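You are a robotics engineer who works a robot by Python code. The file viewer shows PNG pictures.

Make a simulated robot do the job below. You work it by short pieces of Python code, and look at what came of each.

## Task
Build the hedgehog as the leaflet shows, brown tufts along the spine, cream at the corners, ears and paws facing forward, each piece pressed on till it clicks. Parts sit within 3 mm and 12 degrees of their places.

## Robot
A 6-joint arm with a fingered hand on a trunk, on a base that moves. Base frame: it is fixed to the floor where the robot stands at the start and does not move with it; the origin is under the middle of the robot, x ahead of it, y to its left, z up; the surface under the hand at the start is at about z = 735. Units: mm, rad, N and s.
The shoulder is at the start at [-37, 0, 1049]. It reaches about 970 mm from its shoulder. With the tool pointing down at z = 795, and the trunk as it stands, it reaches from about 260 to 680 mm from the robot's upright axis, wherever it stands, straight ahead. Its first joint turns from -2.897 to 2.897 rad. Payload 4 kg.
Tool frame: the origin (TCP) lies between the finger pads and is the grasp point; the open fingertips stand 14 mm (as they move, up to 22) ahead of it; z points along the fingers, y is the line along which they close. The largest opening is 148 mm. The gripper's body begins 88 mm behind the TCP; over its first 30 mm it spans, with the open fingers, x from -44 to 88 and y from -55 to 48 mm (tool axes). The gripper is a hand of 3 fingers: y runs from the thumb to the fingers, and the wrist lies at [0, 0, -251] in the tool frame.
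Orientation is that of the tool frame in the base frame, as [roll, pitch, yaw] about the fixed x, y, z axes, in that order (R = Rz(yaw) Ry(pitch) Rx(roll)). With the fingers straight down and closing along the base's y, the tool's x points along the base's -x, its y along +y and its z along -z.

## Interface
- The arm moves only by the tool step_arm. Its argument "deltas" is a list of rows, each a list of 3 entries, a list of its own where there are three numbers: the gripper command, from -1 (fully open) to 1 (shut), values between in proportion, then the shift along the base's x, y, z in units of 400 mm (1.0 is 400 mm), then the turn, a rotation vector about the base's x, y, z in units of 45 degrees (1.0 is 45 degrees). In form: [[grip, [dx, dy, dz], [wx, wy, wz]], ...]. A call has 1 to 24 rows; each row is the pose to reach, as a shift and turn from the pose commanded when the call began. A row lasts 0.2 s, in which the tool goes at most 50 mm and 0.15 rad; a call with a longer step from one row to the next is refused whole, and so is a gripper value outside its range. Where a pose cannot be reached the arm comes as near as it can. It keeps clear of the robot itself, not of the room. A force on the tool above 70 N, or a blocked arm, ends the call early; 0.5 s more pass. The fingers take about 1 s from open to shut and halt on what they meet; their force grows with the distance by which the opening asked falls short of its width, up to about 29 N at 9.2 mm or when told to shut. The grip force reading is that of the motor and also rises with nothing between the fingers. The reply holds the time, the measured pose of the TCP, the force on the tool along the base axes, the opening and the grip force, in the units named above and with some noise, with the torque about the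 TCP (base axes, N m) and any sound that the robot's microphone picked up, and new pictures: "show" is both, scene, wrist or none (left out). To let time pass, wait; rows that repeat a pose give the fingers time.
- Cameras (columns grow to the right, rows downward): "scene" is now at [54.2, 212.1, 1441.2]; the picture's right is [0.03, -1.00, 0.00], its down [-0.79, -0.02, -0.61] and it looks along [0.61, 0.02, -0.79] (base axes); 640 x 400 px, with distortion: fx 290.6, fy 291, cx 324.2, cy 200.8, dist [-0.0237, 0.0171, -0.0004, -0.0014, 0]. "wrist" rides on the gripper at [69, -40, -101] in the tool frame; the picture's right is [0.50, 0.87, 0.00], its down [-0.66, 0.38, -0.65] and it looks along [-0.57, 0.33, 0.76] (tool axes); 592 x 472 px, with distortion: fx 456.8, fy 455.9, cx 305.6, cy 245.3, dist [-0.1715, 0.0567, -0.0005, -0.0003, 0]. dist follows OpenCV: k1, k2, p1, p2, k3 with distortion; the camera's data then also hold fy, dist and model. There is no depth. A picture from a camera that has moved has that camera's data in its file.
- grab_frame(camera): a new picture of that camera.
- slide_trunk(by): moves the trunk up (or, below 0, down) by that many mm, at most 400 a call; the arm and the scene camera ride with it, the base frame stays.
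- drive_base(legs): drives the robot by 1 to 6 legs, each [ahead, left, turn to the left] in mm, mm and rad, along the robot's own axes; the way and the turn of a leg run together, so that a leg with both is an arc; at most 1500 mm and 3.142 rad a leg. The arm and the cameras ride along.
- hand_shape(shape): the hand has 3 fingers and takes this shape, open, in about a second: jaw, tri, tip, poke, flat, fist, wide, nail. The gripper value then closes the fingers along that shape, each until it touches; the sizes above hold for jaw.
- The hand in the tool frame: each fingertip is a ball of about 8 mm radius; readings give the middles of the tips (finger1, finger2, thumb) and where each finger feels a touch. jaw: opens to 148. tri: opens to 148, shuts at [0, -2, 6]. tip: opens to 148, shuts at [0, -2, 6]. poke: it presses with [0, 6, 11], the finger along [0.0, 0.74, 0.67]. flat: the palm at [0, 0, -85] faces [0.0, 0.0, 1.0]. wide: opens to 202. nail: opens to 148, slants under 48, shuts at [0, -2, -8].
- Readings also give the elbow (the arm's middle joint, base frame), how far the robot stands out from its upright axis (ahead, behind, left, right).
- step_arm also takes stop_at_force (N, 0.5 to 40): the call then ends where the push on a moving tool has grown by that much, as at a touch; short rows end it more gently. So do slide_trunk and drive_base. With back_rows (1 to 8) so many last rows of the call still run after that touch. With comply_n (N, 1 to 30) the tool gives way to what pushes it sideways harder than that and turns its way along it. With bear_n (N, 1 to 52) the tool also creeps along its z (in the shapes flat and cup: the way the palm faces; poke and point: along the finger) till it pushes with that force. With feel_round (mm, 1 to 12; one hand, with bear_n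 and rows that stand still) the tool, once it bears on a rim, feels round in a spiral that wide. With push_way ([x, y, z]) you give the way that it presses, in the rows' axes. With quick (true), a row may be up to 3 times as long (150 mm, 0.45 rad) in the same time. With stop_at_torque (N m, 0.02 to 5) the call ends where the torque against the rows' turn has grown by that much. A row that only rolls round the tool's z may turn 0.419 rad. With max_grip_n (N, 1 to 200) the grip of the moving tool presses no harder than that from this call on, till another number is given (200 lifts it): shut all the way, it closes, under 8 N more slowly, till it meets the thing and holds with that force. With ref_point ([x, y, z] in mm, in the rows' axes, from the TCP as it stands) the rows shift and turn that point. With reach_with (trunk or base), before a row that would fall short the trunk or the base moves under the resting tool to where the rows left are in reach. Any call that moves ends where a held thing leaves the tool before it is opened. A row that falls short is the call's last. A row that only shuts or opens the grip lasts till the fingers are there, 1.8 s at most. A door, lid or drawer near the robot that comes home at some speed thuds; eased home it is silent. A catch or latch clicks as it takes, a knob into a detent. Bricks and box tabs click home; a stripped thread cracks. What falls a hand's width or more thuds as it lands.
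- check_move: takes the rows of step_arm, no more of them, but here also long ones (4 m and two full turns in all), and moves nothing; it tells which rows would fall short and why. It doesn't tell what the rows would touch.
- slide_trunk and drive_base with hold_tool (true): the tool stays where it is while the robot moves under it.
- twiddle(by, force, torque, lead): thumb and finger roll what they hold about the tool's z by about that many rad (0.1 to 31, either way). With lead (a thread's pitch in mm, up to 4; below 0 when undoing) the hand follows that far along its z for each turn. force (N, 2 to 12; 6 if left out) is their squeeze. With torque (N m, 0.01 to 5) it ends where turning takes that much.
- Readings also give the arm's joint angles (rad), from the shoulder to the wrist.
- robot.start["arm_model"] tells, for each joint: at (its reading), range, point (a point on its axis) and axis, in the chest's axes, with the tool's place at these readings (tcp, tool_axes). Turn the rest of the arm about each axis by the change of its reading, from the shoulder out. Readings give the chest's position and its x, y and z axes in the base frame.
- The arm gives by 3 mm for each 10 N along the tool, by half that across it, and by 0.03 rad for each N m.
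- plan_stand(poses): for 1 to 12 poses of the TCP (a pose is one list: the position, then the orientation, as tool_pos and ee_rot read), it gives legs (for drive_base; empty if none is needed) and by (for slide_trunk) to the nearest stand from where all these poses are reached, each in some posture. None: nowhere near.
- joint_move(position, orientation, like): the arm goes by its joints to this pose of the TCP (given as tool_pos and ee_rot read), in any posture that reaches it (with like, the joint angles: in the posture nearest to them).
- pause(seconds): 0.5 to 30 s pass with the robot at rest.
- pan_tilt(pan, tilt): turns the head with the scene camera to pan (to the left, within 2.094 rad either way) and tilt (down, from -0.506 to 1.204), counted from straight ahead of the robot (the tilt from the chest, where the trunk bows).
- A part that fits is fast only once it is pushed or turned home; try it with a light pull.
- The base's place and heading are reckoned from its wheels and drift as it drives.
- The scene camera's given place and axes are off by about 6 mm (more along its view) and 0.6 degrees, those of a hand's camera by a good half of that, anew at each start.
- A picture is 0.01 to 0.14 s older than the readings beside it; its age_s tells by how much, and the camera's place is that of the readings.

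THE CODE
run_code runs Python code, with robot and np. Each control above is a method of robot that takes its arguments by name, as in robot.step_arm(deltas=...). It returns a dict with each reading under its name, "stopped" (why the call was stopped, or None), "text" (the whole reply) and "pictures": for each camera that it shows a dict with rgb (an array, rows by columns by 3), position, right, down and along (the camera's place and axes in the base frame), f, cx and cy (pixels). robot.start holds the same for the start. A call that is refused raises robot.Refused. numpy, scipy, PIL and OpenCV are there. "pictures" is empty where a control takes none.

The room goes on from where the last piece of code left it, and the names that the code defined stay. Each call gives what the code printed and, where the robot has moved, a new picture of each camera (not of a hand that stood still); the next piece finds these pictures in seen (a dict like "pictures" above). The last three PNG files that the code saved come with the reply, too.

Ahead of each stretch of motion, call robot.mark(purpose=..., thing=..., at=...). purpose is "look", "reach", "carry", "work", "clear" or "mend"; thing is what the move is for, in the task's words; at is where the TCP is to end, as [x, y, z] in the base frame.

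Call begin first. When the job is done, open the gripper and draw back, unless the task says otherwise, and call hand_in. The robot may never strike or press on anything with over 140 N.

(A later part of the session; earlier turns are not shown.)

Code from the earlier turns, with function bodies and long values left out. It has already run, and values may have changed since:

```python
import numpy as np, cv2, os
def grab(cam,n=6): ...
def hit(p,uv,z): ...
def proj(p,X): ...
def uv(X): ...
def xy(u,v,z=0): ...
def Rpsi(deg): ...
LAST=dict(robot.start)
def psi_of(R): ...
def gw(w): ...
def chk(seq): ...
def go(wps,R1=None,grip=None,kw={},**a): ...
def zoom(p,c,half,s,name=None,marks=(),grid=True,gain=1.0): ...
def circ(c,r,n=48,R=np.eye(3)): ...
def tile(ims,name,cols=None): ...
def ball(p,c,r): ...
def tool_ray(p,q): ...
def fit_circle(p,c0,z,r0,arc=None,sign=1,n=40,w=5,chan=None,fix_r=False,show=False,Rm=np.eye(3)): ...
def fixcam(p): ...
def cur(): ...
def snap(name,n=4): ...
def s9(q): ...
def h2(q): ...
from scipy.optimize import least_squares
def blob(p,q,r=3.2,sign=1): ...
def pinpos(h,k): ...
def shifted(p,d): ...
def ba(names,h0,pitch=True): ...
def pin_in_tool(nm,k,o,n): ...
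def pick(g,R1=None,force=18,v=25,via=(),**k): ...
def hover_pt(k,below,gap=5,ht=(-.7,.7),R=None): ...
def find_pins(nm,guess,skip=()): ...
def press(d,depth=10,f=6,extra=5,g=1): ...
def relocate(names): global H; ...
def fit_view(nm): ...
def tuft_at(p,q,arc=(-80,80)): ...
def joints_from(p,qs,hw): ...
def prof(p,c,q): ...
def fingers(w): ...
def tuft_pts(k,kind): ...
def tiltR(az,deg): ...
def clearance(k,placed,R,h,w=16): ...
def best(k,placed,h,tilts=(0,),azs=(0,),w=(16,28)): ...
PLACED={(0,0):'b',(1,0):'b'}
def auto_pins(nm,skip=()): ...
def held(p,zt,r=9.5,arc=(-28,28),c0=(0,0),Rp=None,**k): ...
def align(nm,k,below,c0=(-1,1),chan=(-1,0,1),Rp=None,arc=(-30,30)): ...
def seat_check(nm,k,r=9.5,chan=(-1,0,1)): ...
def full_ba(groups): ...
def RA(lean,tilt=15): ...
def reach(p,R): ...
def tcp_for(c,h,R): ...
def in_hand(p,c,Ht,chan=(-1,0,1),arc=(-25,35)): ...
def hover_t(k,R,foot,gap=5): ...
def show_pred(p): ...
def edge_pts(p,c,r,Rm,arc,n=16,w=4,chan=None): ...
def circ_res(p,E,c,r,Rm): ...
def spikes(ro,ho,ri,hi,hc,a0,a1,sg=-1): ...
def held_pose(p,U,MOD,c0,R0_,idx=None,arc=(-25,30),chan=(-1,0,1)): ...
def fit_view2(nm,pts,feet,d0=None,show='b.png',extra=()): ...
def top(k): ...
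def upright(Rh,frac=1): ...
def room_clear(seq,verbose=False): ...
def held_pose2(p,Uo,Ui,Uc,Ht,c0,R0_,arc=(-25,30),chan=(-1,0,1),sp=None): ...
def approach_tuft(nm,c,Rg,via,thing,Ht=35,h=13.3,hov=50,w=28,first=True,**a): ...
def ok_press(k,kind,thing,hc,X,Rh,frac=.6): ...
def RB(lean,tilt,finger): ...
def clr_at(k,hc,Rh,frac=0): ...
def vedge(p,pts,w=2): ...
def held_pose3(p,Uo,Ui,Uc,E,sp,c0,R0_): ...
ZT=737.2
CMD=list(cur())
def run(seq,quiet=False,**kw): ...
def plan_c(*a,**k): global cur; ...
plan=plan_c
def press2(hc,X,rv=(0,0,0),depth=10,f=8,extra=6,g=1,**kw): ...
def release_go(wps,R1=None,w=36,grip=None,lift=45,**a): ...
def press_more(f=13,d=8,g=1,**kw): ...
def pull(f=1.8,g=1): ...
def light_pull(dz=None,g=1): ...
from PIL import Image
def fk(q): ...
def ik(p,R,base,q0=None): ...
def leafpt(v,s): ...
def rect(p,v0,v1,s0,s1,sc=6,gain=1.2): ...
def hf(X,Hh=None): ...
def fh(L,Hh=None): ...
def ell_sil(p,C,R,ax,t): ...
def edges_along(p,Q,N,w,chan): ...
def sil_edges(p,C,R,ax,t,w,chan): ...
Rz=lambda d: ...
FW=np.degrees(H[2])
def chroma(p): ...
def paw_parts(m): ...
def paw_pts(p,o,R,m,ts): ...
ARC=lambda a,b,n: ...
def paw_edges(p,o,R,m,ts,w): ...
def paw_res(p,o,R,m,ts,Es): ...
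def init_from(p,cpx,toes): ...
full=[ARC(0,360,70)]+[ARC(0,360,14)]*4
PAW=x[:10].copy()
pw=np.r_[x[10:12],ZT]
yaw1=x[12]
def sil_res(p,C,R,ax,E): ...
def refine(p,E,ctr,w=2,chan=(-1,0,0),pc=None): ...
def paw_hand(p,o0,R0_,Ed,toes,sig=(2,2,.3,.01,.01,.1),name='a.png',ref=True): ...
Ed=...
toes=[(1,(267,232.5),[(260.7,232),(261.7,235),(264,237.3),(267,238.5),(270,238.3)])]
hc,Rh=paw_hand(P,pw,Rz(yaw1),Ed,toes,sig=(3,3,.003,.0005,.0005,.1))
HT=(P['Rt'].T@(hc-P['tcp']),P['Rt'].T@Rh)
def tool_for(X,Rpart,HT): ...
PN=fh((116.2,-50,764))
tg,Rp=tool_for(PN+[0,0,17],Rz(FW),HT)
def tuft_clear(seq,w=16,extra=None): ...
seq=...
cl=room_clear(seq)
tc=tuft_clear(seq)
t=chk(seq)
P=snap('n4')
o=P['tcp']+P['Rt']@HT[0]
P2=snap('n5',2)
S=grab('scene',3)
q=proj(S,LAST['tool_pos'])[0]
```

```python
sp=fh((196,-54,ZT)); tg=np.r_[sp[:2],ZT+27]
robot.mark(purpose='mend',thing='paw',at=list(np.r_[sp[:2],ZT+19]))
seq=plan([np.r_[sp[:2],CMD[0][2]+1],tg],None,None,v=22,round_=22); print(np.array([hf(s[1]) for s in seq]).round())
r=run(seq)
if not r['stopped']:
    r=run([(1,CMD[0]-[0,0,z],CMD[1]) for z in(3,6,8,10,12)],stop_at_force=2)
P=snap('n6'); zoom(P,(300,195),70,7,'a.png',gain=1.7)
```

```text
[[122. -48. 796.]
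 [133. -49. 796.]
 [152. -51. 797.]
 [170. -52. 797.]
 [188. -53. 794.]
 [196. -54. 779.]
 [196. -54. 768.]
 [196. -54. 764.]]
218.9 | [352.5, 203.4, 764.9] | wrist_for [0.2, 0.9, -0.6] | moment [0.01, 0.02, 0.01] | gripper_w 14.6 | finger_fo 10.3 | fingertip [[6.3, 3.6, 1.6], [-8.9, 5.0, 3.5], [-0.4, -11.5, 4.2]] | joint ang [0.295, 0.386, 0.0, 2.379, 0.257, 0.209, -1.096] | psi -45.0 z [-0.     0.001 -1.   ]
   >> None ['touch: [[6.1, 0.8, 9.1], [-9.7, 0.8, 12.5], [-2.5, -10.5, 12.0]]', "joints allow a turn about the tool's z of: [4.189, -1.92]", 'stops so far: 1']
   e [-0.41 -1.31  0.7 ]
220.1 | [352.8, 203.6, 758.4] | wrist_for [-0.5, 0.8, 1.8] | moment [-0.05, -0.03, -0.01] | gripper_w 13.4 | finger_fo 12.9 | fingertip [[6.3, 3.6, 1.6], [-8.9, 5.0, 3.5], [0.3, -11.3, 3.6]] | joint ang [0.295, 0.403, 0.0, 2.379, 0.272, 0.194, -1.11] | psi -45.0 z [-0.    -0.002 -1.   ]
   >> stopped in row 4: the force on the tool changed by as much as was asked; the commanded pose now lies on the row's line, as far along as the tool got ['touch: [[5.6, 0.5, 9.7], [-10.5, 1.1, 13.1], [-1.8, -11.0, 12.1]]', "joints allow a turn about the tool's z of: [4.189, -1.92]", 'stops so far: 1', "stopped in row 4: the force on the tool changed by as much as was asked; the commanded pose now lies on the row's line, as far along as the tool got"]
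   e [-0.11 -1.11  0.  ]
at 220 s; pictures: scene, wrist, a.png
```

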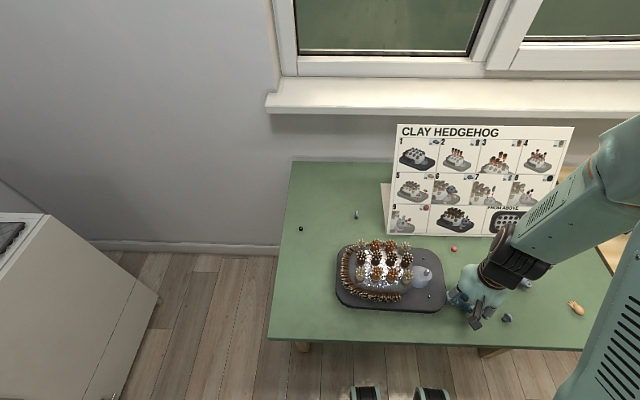

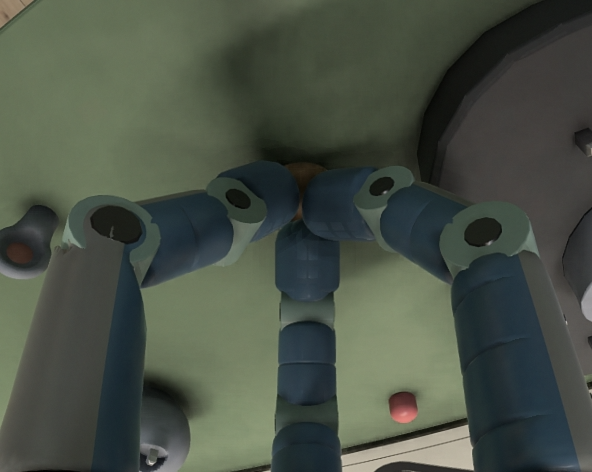

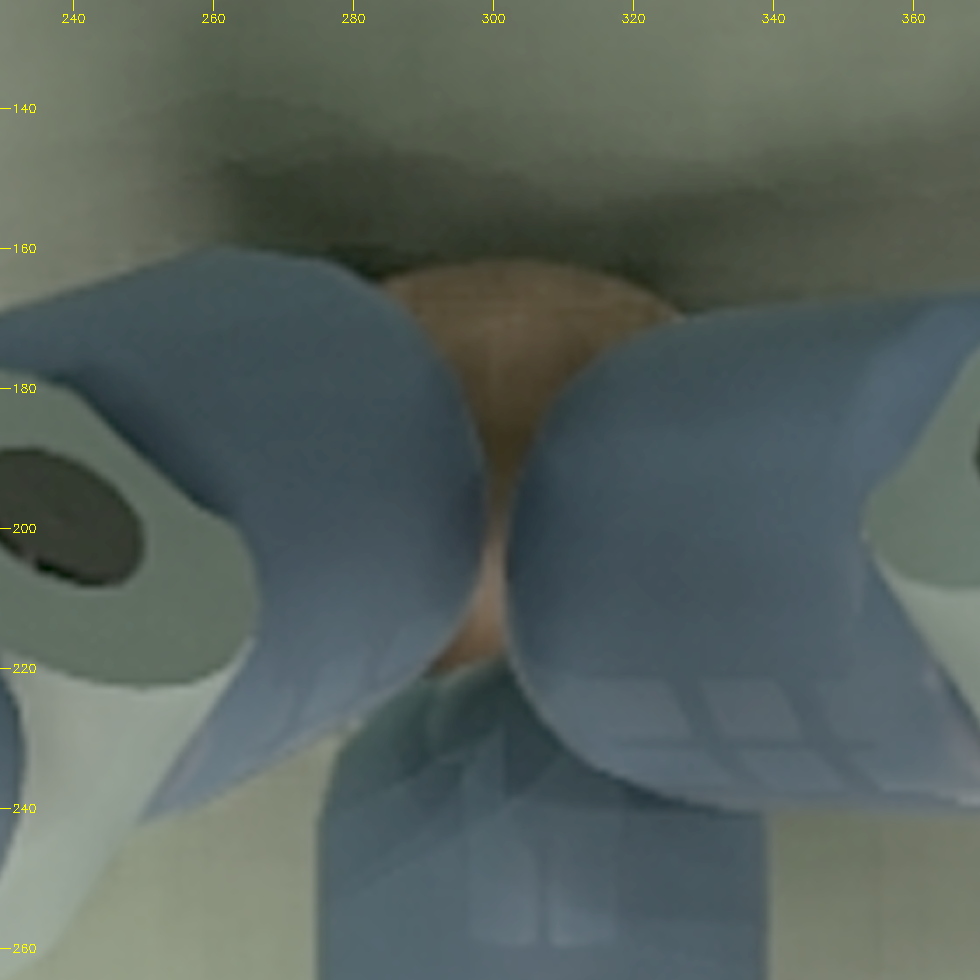

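```python
robot.mark(purpose='mend',thing='paw',at=list(CMD[0]))
r=run([(gw(20),CMD[0].copy(),CMD[1]),(gw(32),CMD[0].copy(),CMD[1])])
P=snap('n7'); zoom(P,(295,200),70,7,'a.png',gain=1.5)
```

```text
221.6 | [353.1, 203.3, 758.5] | wrist_for [-0.6, -1.9, 2.1] | moment [0.03, -0.01, -0.01] | gripper_w 34.1 | finger_fo 0.0 | fingertip [[24.3, 13.6, 5.9], [-19.8, 12.3, 6.1], [-0.3, -24.5, 5.6]] | joint ang [0.297, 0.403, 0.0, 2.379, 0.281, 0.195, -1.121] | psi -45.0 z [-0.     0.001 -1.   ]
   >> None ['mean force: [-0.09, -0.63, 1.04]', 'touch: [[25.6, 13.7, 13.7], -, -]', "joints allow a turn about the tool's z of: [4.189, -1.92]", 'stops so far: 1']
   e [ 0.19 -1.41  0.1 ]
at 222 s; pictures: scene, wrist, a.png
```

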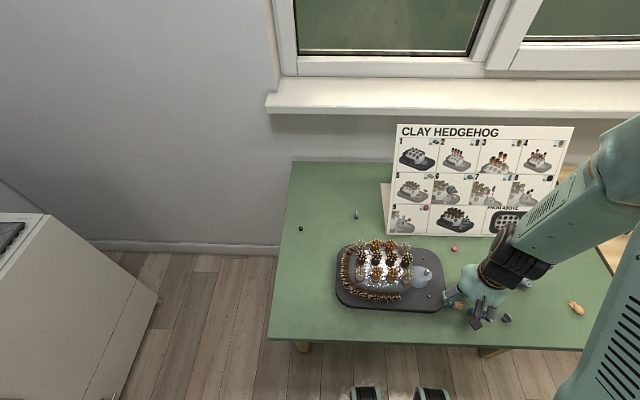

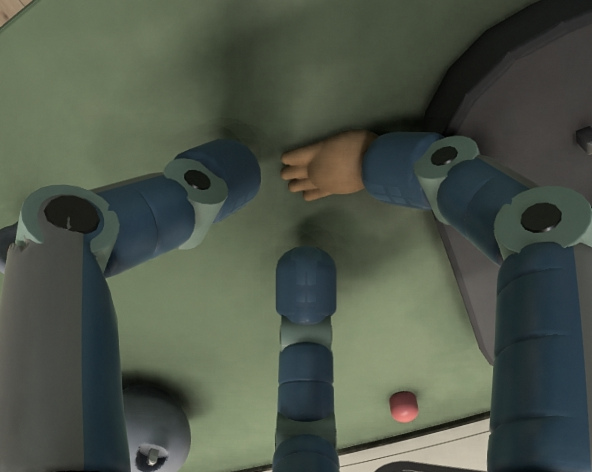

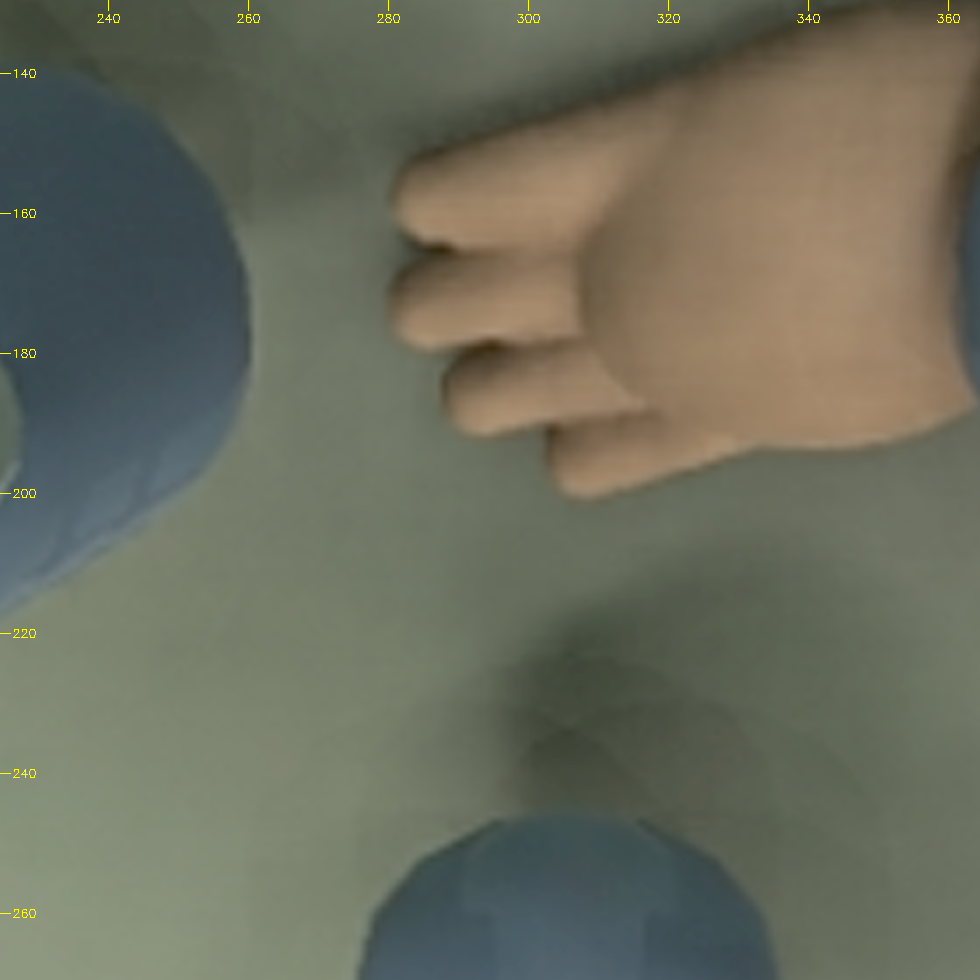

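```python
def paw_table(p,x0,ts,name='a.png',z=None):
    x=np.array(x0,float); z=ZT if z is None else z
    for it in range(4):
        Es=paw_edges(p,np.r_[x[:2],z],Rz(x[2]),PAW,ts,[4,3,2,2][it])
        o=least_squares(lambda y:paw_res(p,np.r_[y[:2],z],Rz(y[2]),PAW,ts,Es)/.3,x,loss='soft_l1'); x=o.x
    print('paw',x,'rms %.2f'%np.std(o.fun)); o_=np.r_[x[:2],z]
    zoom(p,proj(p,o_+Rz(x[2])@[6,0,6])[0],60,7,name,gain=1.4,marks=paw_pts(p,o_,Rz(x[2]),PAW,full)); return o_,x[2]
x0=init_from(P,(347,162),[(287.5,159),(287,172.5),(294,185),(309,194)])
pw,yaw1=paw_table(P,x0,[np.r_[ARC(75,110,6),ARC(240,275,6)]]+[ARC(-60,60,7)]*4)
print('hole in hedgehog frame',hf(pw),yaw1-FW)
print('touch in paw frame',Rz(yaw1).T@(P['tcp']+P['Rt']@[25.6,13.7,13.7]-pw), Rz(yaw1).T@(P['tcp']+P['Rt']@[24.3,13.6,5.9]-pw))
print([hf(hit(P,u,756.2))[:2].round(1).tolist() for u in((480,350),(455,285),(440,235),(450,118),(470,80),(500,52),(540,25),(585,2))])
print([hf(hit(P,u,ZT))[:2].round(1).tolist() for u in((426,128),(440,85),(470,48),(505,18))])
zoom(P,(470,150),150,3,'b.png',gain=2)
```

```text
[[18.6, -7.1], [21.1, -2.9], [21.4, 2.3], [18.8, 7.7]]
paw [343.46 220.36 -78.76] rms 1.45
hole in hedgehog frame [178.9  -60.45 737.2 ] 0.7974696485860306
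touch in paw frame [-9.83  2.54  8.56] [-8.68  3.18 16.36]
[[162.3, 35.1], [163.5, -7.6], [162.7, -31.8], [150.1, -69.0], [142.8, -76.9], [134.2, -81.0], [123.8, -83.7], [112.8, -84.9]]
[[155.7, -58.0], [147.9, -69.6], [137.0, -76.8], [125.9, -81.1]]
at 222 s; pictures: a.png, b.png
```

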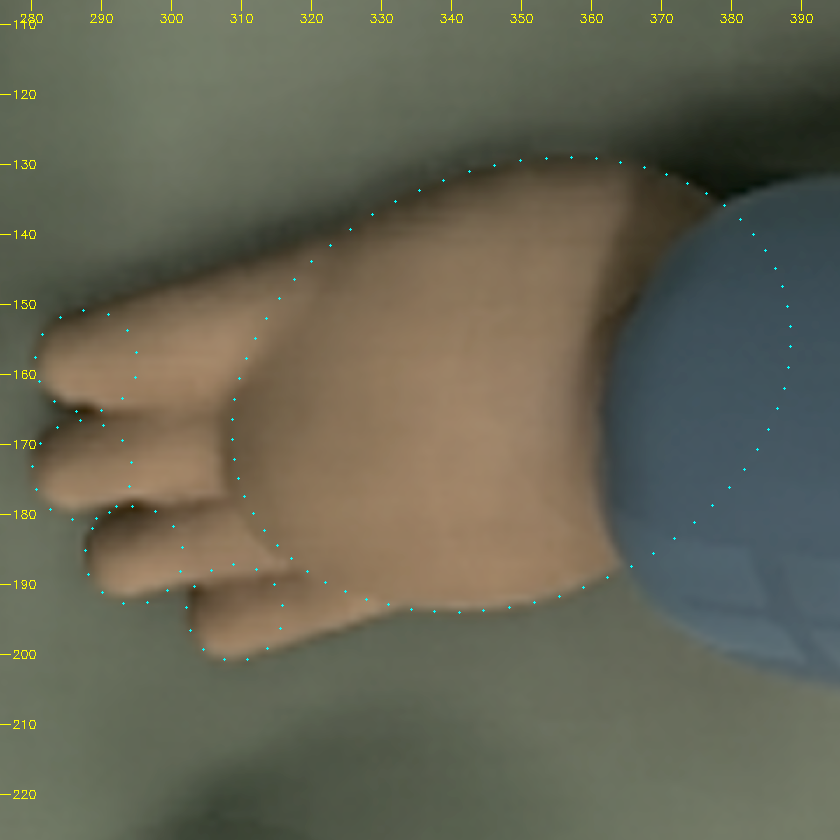

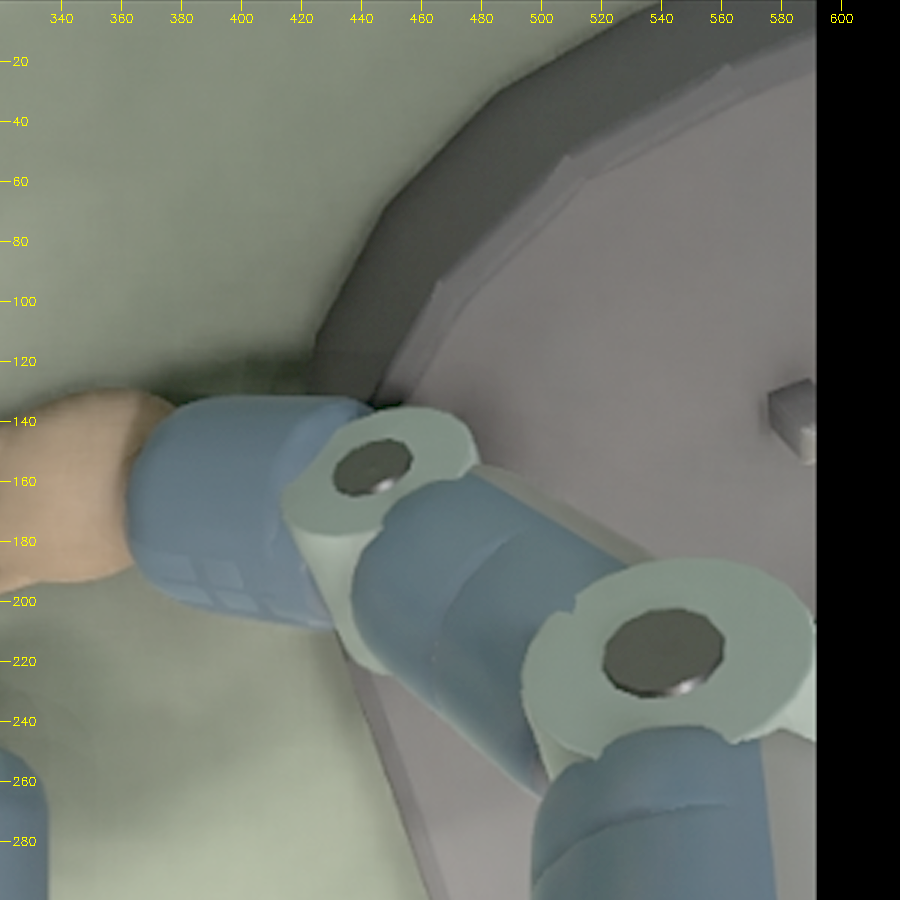

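```python
fw=Rz(FW)[:,0]; tg=CMD[0]+24*fw
robot.mark(purpose='mend',thing='paw',at=list(tg))
r=run(plan([tg],None,None,v=8))
P=snap('n8'); zoom(P,(335,170),70,7,'a.png',gain=1.5,marks=paw_pts(P,pw+24*fw,Rz(yaw1),PAW,full))
```

```text
223.2 | [356.8, 181.7, 758.8] | wrist_for [0.4, 0.9, 0.9] | moment [-0.01, 0.01, 0.04] | gripper_w 33.0 | finger_fo 0.1 | fingertip [[20.1, 12.3, 5.1], [-19.8, 12.3, 6.1], [-0.3, -24.5, 5.6]] | joint ang [0.361, 0.414, 0.0, 2.358, 0.311, 0.211, -1.213] | psi -45.0 z [-0.     0.001 -1.   ]
   >> None ['touch: [[20.5, 9.7, 14.2], -, -]', "joints allow a turn about the tool's z of: [4.189, -1.745]", 'stops so far: 1']
   e [-0.46  0.59  0.4 ]
at 223 s; pictures: scene, wrist, a.png
```

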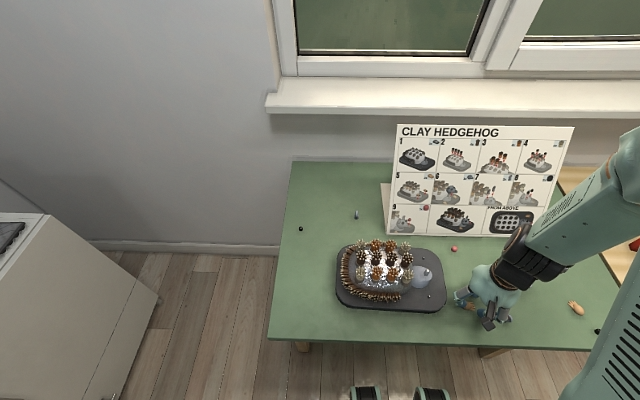

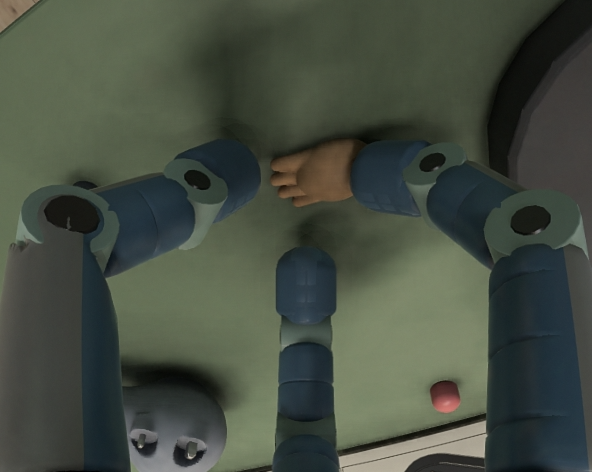

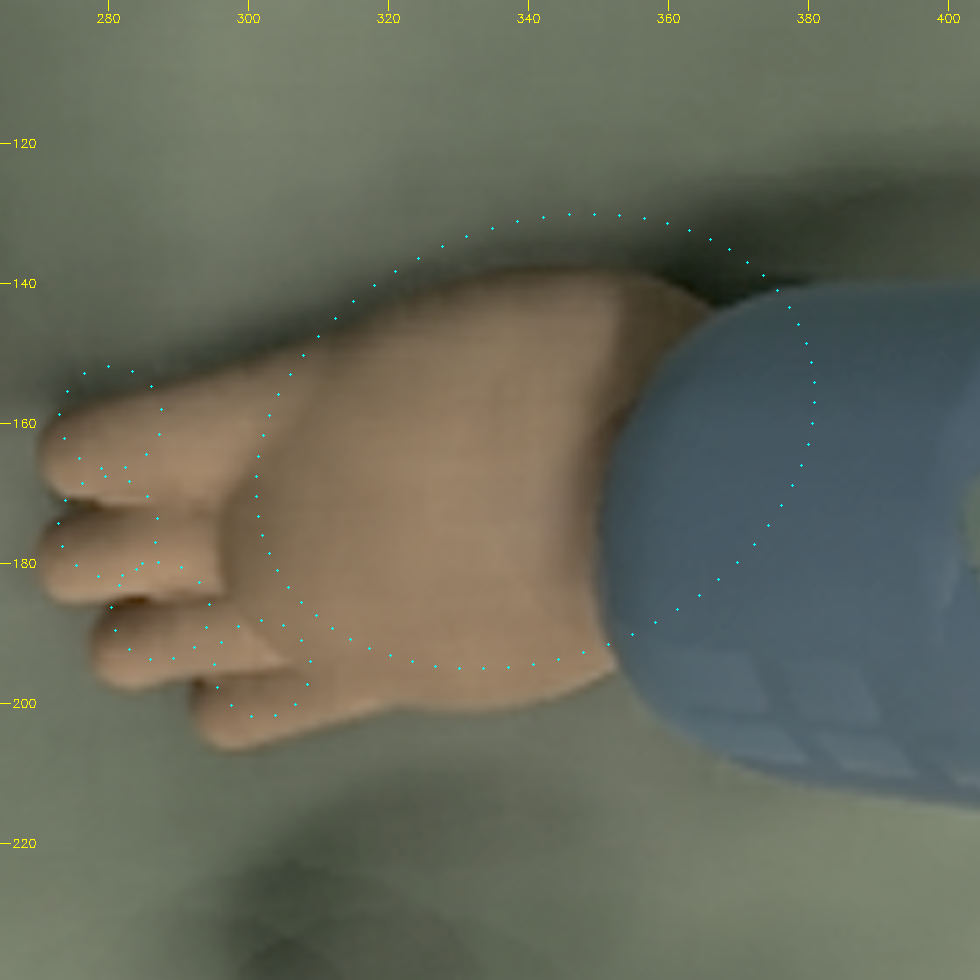

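```python
x0=init_from(P,(336,169),[(277,164.5),(277,178),(284,191),(298.5,200)])
pw,yaw1=paw_table(P,x0,[np.r_[ARC(75,110,6),ARC(240,275,6)]]+[ARC(-60,60,7)]*4,name='b.png'); print(hf(pw),yaw1-FW)
Rg=Rpsi(yaw1+180+8-150); g=pw-Rg@[2.2,0.1,14]; e=np.array(LAST['tool_pos'])-CMD[0]; e[2]=0
robot.mark(purpose='mend',thing='paw',at=list(g))
seq=plan([CMD[0]+[0,0,5],np.r_[(g-e)[:2],CMD[0][2]+5],g-e+[0,0,3]],Rg,gw(30),v=9,round_=5,rot_span=(.2,.8))
seq+=[(gw(30),g-e+[0,0,z],Rg) for z in(1,-1,-3)]
r=run(seq,stop_at_force=2.5)
P=snap('n9'); print(np.array(r['tool_pos'])-g)
zoom(P,(300,215),75,6,'a.png',gain=1.5,marks=paw_pts(P,pw,Rz(yaw1),PAW,full))
```

```text
[[18.6, -7.3], [21.0, -2.9], [21.4, 2.5], [18.8, 7.8]]
paw [349.76 195.24 -79.56] rms 1.40
[204.75 -58.81 737.2 ] -0.005070353312646603
225.6 | [351.8, 193.3, 749.4] | wrist_for [0.5, 0.3, 0.0] | moment [0.0, -0.04, 0.02] | gripper_w 28.9 | finger_fo 6.7 | fingertip [[14.3, 8.3, 2.6], [-13.0, 8.1, 2.6], [0.2, -17.6, 3.6]] | joint ang [0.326, 0.433, 0.0, 2.377, 0.346, 0.169, -1.271] | psi -41.8 z [ 0.    -0.001 -1.   ]
   >> stopped in row 7: the force on the tool changed by as much as was asked; the commanded pose now lies on the row's line, as far along as the tool got ['touch: [[7.5, 3.9, 5.5], [-8.5, 4.1, 5.0], [-1.7, -10.8, 6.7]]', "joints allow a turn about the tool's z of: [4.363, -1.745]", 'stops so far: 1', "stopped in row 7: the force on the tool changed by as much as was asked; the commanded pose now lies on the row's line, as far along as the tool got"]
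   e [0.01 0.18 0.  ]
[ 0.46 -0.4  -1.8 ]
at 226 s; pictures: scene, wrist, b.png, a.png
```

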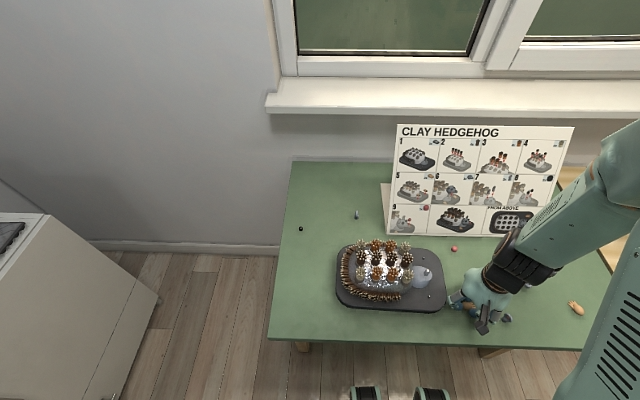

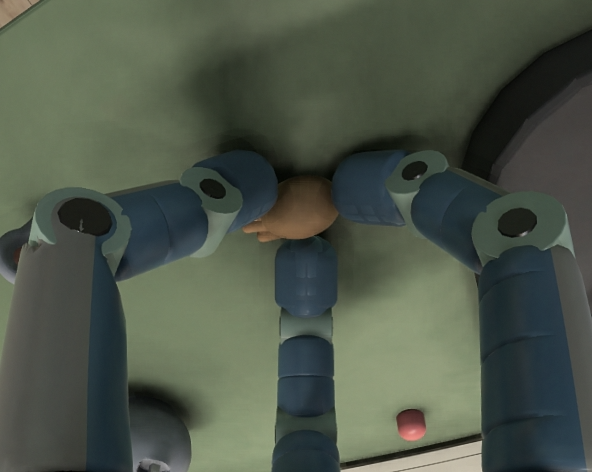

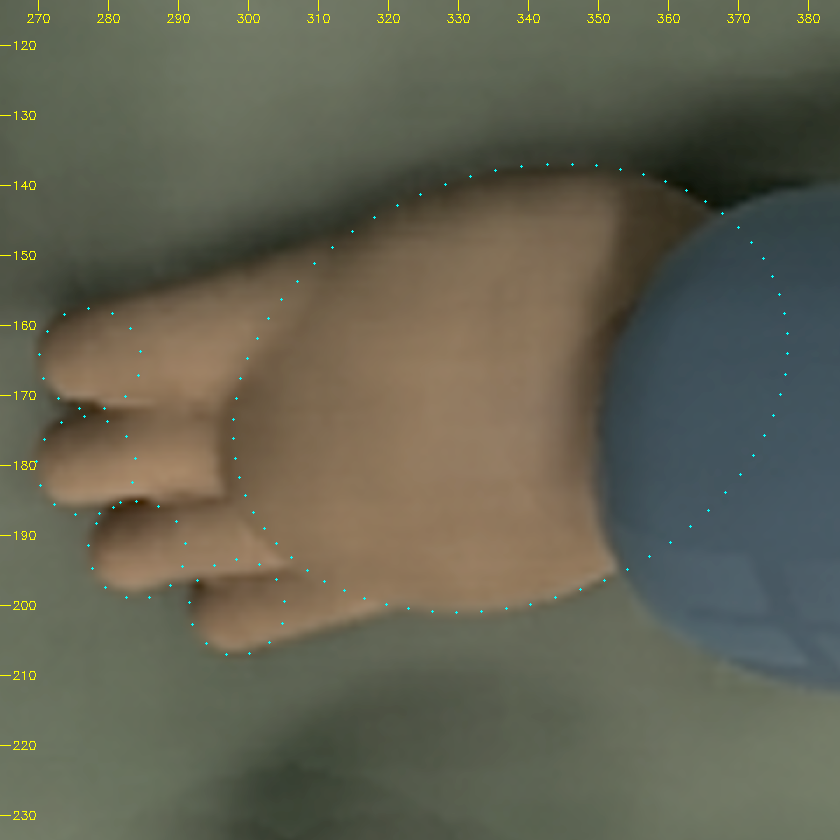

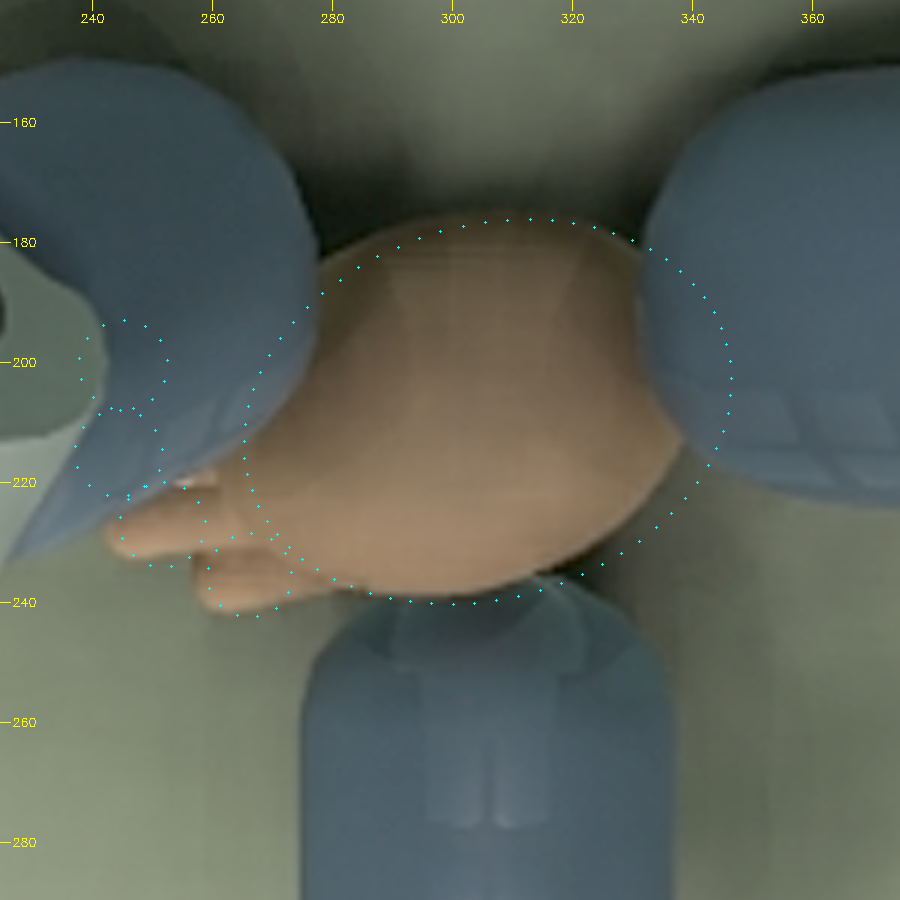

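```python
robot.mark(purpose='mend',thing='paw',at=list(CMD[0]))
r=run([(1,CMD[0].copy(),CMD[1])],max_grip_n=6)
P=snap('n10'); im1=zoom(P,(300,210),65,6,gain=1.5,marks=paw_pts(P,pw,Rz(yaw1),PAW,full))
Image.fromarray(im1).save('a.png')
```

```text
226.3 | [351.8, 193.3, 749.7] | wrist_for [-0.1, -0.6, 0.5] | moment [-0.02, 0.05, 0.02] | gripper_w 25.8 | finger_fo 3.3 | fingertip [[14.1, 8.3, 4.6], [-13.9, 7.0, 3.5], [-0.4, -17.2, 4.5]] | joint ang [0.326, 0.433, 0.0, 2.377, 0.346, 0.169, -1.269] | psi -41.8 z [ 0.002  0.001 -1.   ]
   >> None ['mean force: [0.18, -0.06, 0.23]', 'touch: [[7.6, 3.8, 5.8], [-9.1, 3.1, 6.2], [-1.7, -10.7, 6.5]]', "joints allow a turn about the tool's z of: [4.363, -1.745]", 'stops so far: 1']
   e [0.01 0.18 0.3 ]
at 226 s; pictures: scene, wrist, a.png
```

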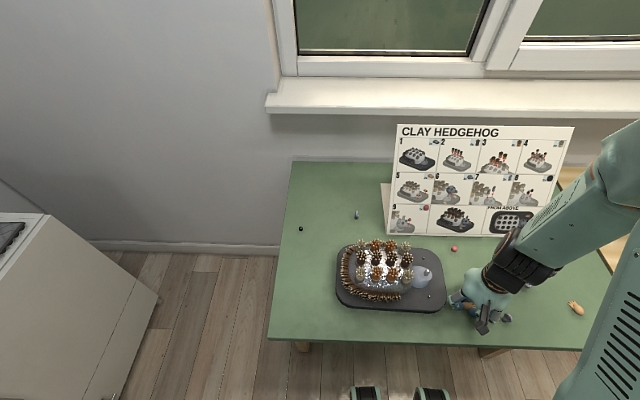

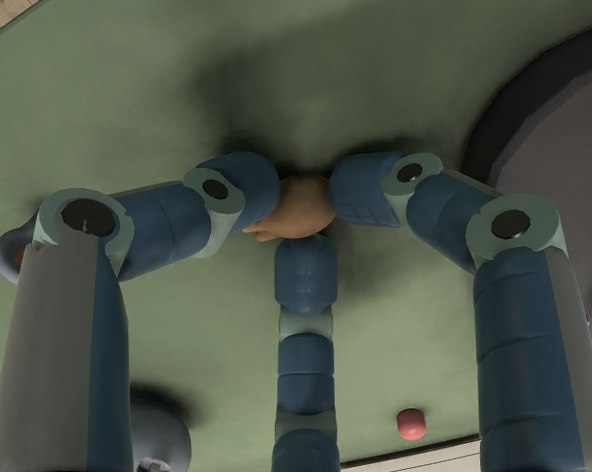

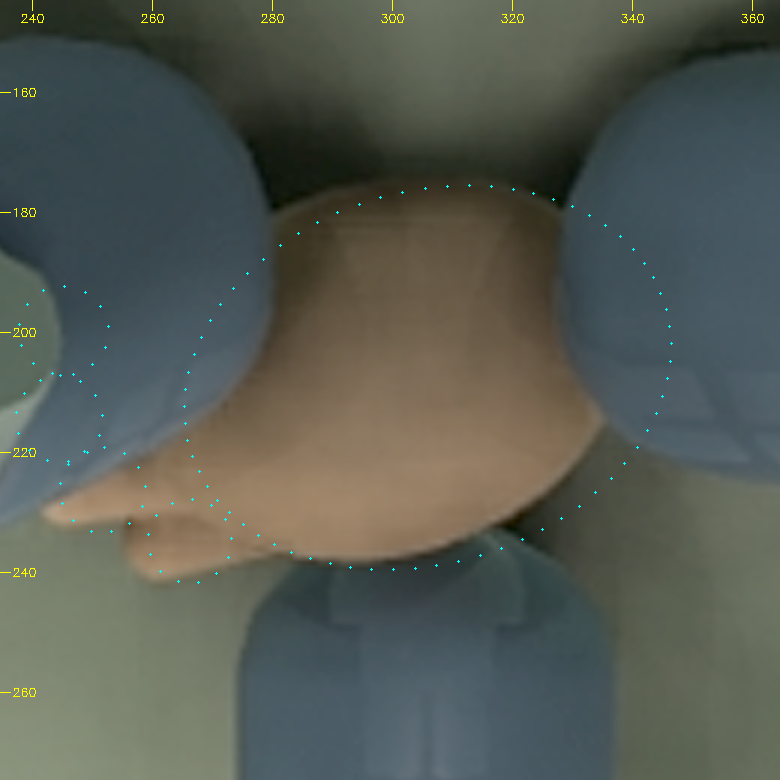

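```python
Ed=[(284,179),(290,177),(297,175.3),(304,174.6),(311,174.6),(318,175.5),(324,177),(288,237.3),(295,237.5),(302,237),(309,235.5),(316,232.5),(322,229),(328,223.5),(332,218.5)]
toes=[(1,(262,235),[(255.7,234.5),(256.5,237.5),(259,240),(262,241),(265,241)]),(2,(248,225.5),[(243.5,230.5),(246,232),(249,232)])]
hc,Rh=paw_hand(P,pw,Rz(yaw1),Ed,toes,sig=(3,3,.003,.0005,.0005,.1),name='b.png')
HT=(P['Rt'].T@(hc-P['tcp']),P['Rt'].T@Rh)
PN=fh((116.2,-50,764)); tg,Rp=tool_for(PN+[0,0,14],Rz(FW),HT); print(tg,psi_of(Rp))
seq=plan([CMD[0]+[0,0,42],tg],Rp,None,v=22,round_=18,rot_span=(.3,1)); print(np.array([hf(s[1]) for s in seq]).round(),tuft_clear(seq,18))
robot.mark(purpose='carry',thing='paw',at=list(tg)); r=run(seq)
P=snap('n11'); o=P['tcp']+P['Rt']@HT[0]
zoom(P,(300,195),70,7,'a.png',gain=1.5,marks=paw_pts(P,o,P['Rt']@HT[1],PAW,full)+[proj(P,circ(PN,1,10))])
```

```text
hole [348.96 193.65 737.2 ] tool [ 3.23 -1.68 12.36] yaw -78.3 axis [ 0. -0.  1.] rms 1.66
[345.86 282.93 790.36] -43.02614205371271
[[207. -57. 753.]
 [207. -57. 765.]
 [205. -57. 783.]
 [189. -55. 791.]
 [171. -53. 791.]
 [152. -51. 791.]
 [133. -49. 791.]
 [122. -47. 790.]
 [118. -47. 790.]] [96, 94, 91, 75, 56, 38, 20, 9, 6]
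228.7 | [345.8, 281.3, 792.0] | wrist_for [-0.3, 0.3, 0.5] | moment [0.01, -0.01, 0.0] | gripper_w 21.1 | finger_fo 4.5 | fingertip [[12.4, 7.3, 4.4], [-12.5, 7.7, 5.0], [0.6, -15.0, 5.0]] | joint ang [0.065, 0.295, 0.0, 2.395, 0.044, 0.274, -0.688] | psi -43.2 z [-0.001  0.    -1.   ]
   >> None ['touch: [[7.7, 4.5, 6.9], [-8.7, 3.7, 8.1], [-1.2, -10.3, 7.0]]', "joints allow a turn about the tool's z of: [3.665, -2.269]", 'stops so far: 1']
   e [-0.06 -1.63  1.64]
at 229 s; pictures: scene, wrist, b.png, a.png
```

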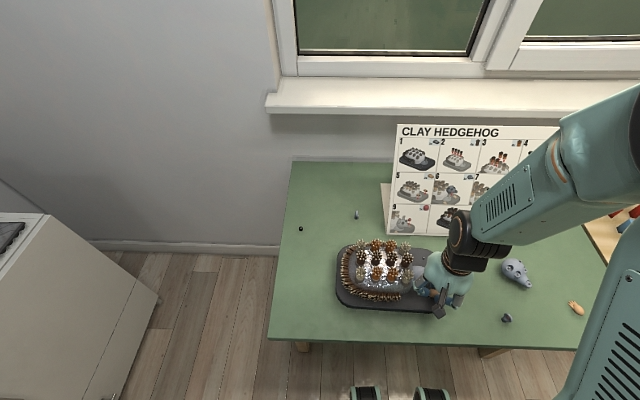

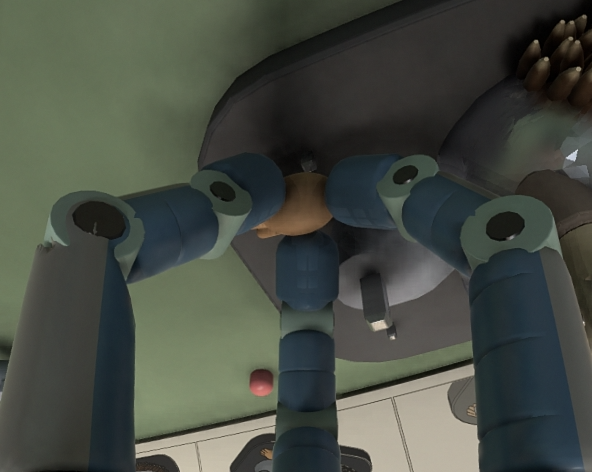

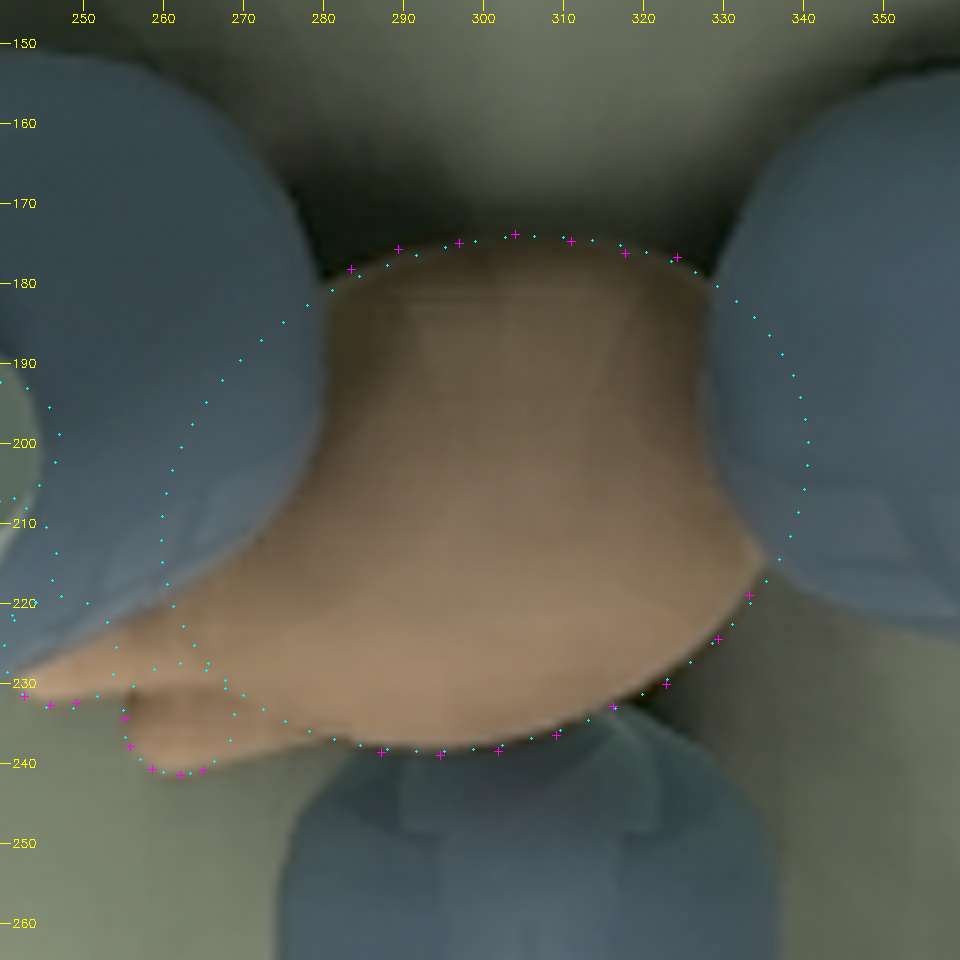

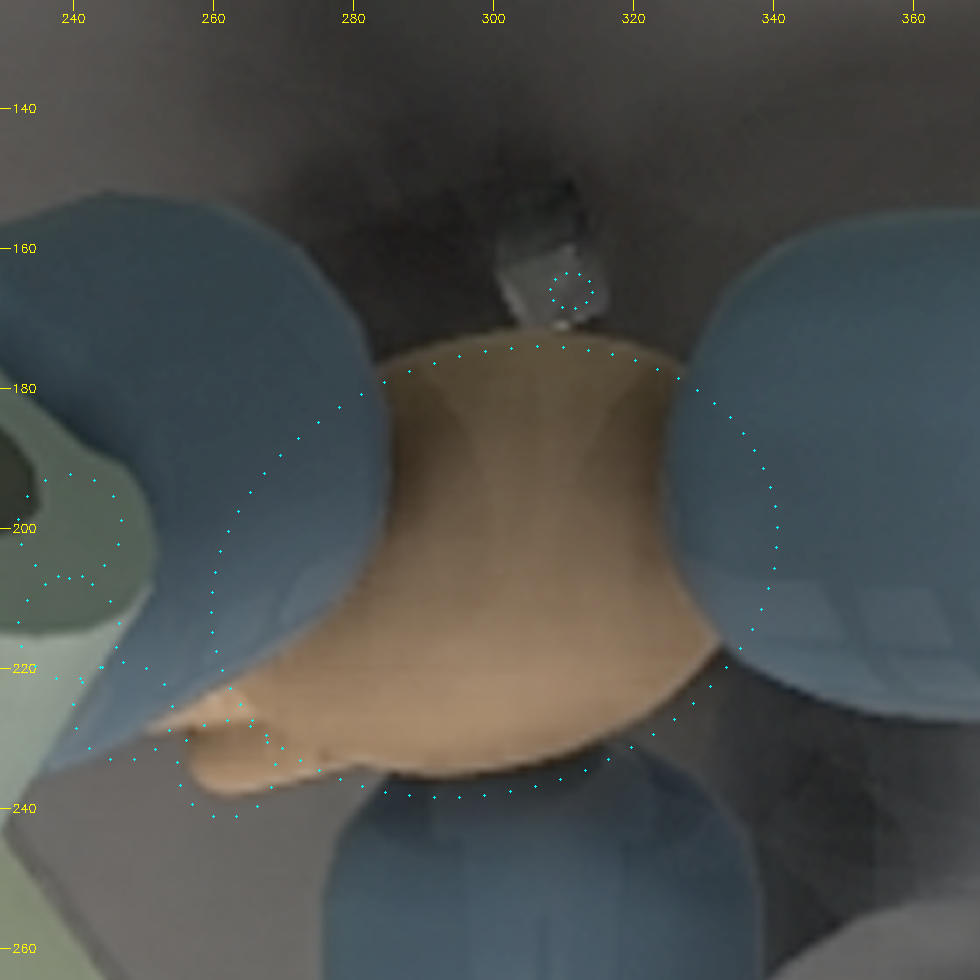

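```python
Ed=[(286,175.7),(291,174),(297,172.5),(304,171.6),(315,172.3),(320,173.5),(324,175),(287,234.8),(294,235),(301,234.5),(308,233),(315,230),(321,226.5),(326,222.5),(330,218.5)]
toes=[(1,(263,231.5),[(256.7,232),(257.7,235),(260,237.3),(263,238.2),(266,238)])]
hc,Rh=paw_hand(P,P['tcp']+P['Rt']@(HT[0]+[0,0,1.2]),P['Rt']@HT[1],Ed,toes,sig=(2,2,.01,.01,.01,.05),name='b.png')
X=hit(P,(310.3,165.8),764); print(X,hf(X),X-hc)
zoom(P,(308,162),16,22,'a.png',gain=2.5,marks=[proj(P,X+Rz(FW)@[a,b,z]) for a,b,z in((1.1,1.1,0),(1.1,-1.1,0),(-1.1,1.1,0),(-1.1,-1.1,0),(1.85,-1.85,-7.8),(-1.85,-1.85,-7.8),(-1.85,1.85,-7.8))])
print(hf(hit(P,(378.5,325.5),795.5)),hf(hit(P,(391.5,337),764)))
```

```text
hole [342.41 282.25 777.86] tool [ 3.36 -1.59 13.56] yaw -79.1 axis [ 0. -0.  1.] rms 2.46
[342.21 283.69 764.  ] [116.4 -50.2 764. ] [ -0.19   1.43 -13.86]
[112.62  -0.14 795.5 ] [117.82  49.24 764.  ]
at 229 s; pictures: b.png, a.png
```

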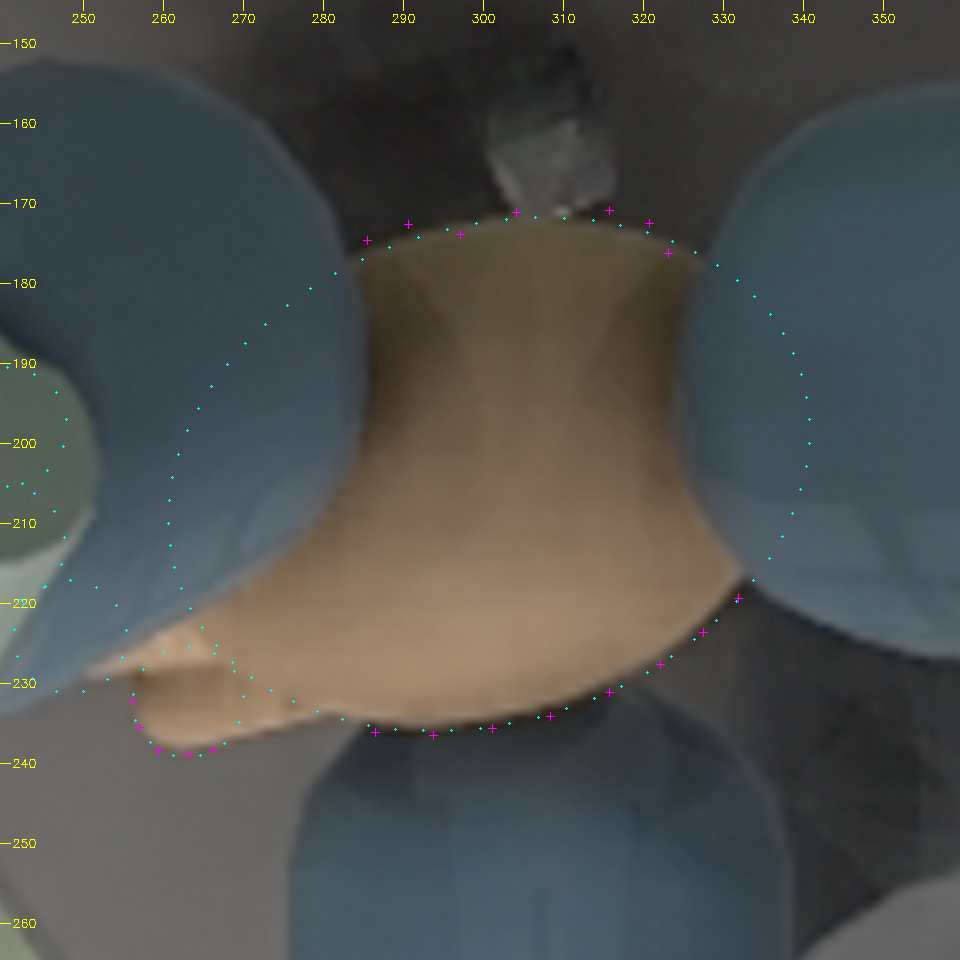

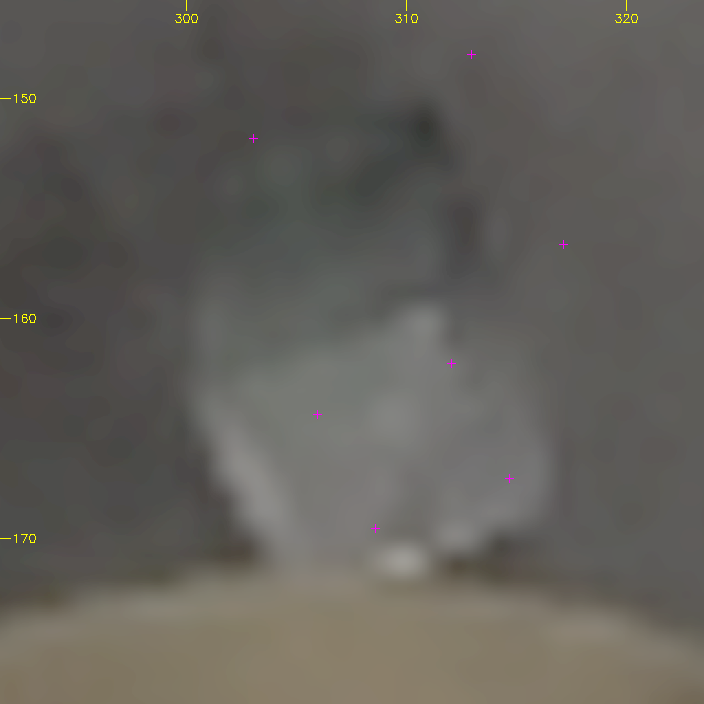

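```python
X=hit(P,(308.3,168),764); print(hf(X),X-hc)
HT=(P['Rt'].T@(hc-P['tcp']),P['Rt'].T@Rh)
def held(HT): p_,R_=cur(); return p_+R_@HT[0],R_@HT[1]
def seat(X,HT,thing,depth,f=8,gap=3.5,extra=4,**kw):
    hc,_=held(HT); d=X+[0,0,gap]-hc
    robot.mark(purpose='work',thing=thing,at=list(cur()[0]+d-[0,0,gap+depth]))
    if -d[2]>2:
        n=max(2,int(np.ceil(-d[2]/5))); r=run([(1,CMD[0]+d*[min(1,1.6*t),min(1,1.6*t),t],CMD[1]) for t in (np.arange(n)+1)/n])
        hc,_=held(HT); print('left',X-hc)
        if r['stopped']: return r
    return press2(hc,X,(0,0,0),depth=depth,f=f,extra=extra,**kw)
r=seat(X,HT,'paw',7.8)
P=snap('n12'); zoom(P,(300,205),70,7,'a.png',gain=1.5,marks=paw_pts(P,X-[0,0,7.8],Rz(FW),PAW,full))
```

```text
[117.35 -49.69 764.  ] [  0.48   0.6  -13.86]
229.7 | [346.1, 283.4, 780.6] | wrist_for [0.1, -0.3, 0.2] | moment [0.01, 0.0, -0.01] | gripper_w 21.1 | finger_fo 4.1 | fingertip [[12.4, 7.3, 4.4], [-12.5, 7.7, 5.0], [0.6, -15.0, 5.0]] | joint ang [0.061, 0.326, 0.0, 2.391, 0.049, 0.244, -0.689] | psi -43.2 z [ 0.     0.002 -1.   ]
   >> None ['touch: [[7.9, 4.0, 6.8], [-8.9, 4.3, 8.1], [-2.0, -11.0, 7.0]]', "joints allow a turn about the tool's z of: [3.665, -2.269]", 'stops so far: 1']
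   e [-0.24 -0.13  0.6 ]
left [ 0.32 -1.71 -3.05]
231.4 | [346.6, 281.6, 778.2] | wrist_for [1.5, 0.7, 3.8] | moment [-0.02, -0.01, -0.02] | gripper_w 20.6 | finger_fo 6.1 | fingertip [[12.1, 6.9, 4.3], [-12.8, 7.8, 4.1], [0.6, -15.0, 5.0]] | joint ang [0.066, 0.337, 0.0, 2.389, 0.056, 0.236, -0.703] | psi -43.2 z [ 0.     0.002 -1.   ]
   >> stopped in row 6: the force on the tool changed by as much as was asked; the commanded pose now lies on the row's line, as far along as the tool got ['touch: [[6.9, 4.1, 4.8], [-8.2, 5.2, 7.7], [-2.2, -9.9, 5.1]]', "joints allow a turn about the tool's z of: [3.665, -2.269]", 'stops so far: 1', "stopped in row 6: the force on the tool changed by as much as was asked; the commanded pose now lies on the row's line, as far along as the tool got"]
   e [ 0.05 -0.15  0.  ]
foot minus pin top [ 0.18 -0.09  0.65]
at 231 s; pictures: scene, wrist, a.png
```

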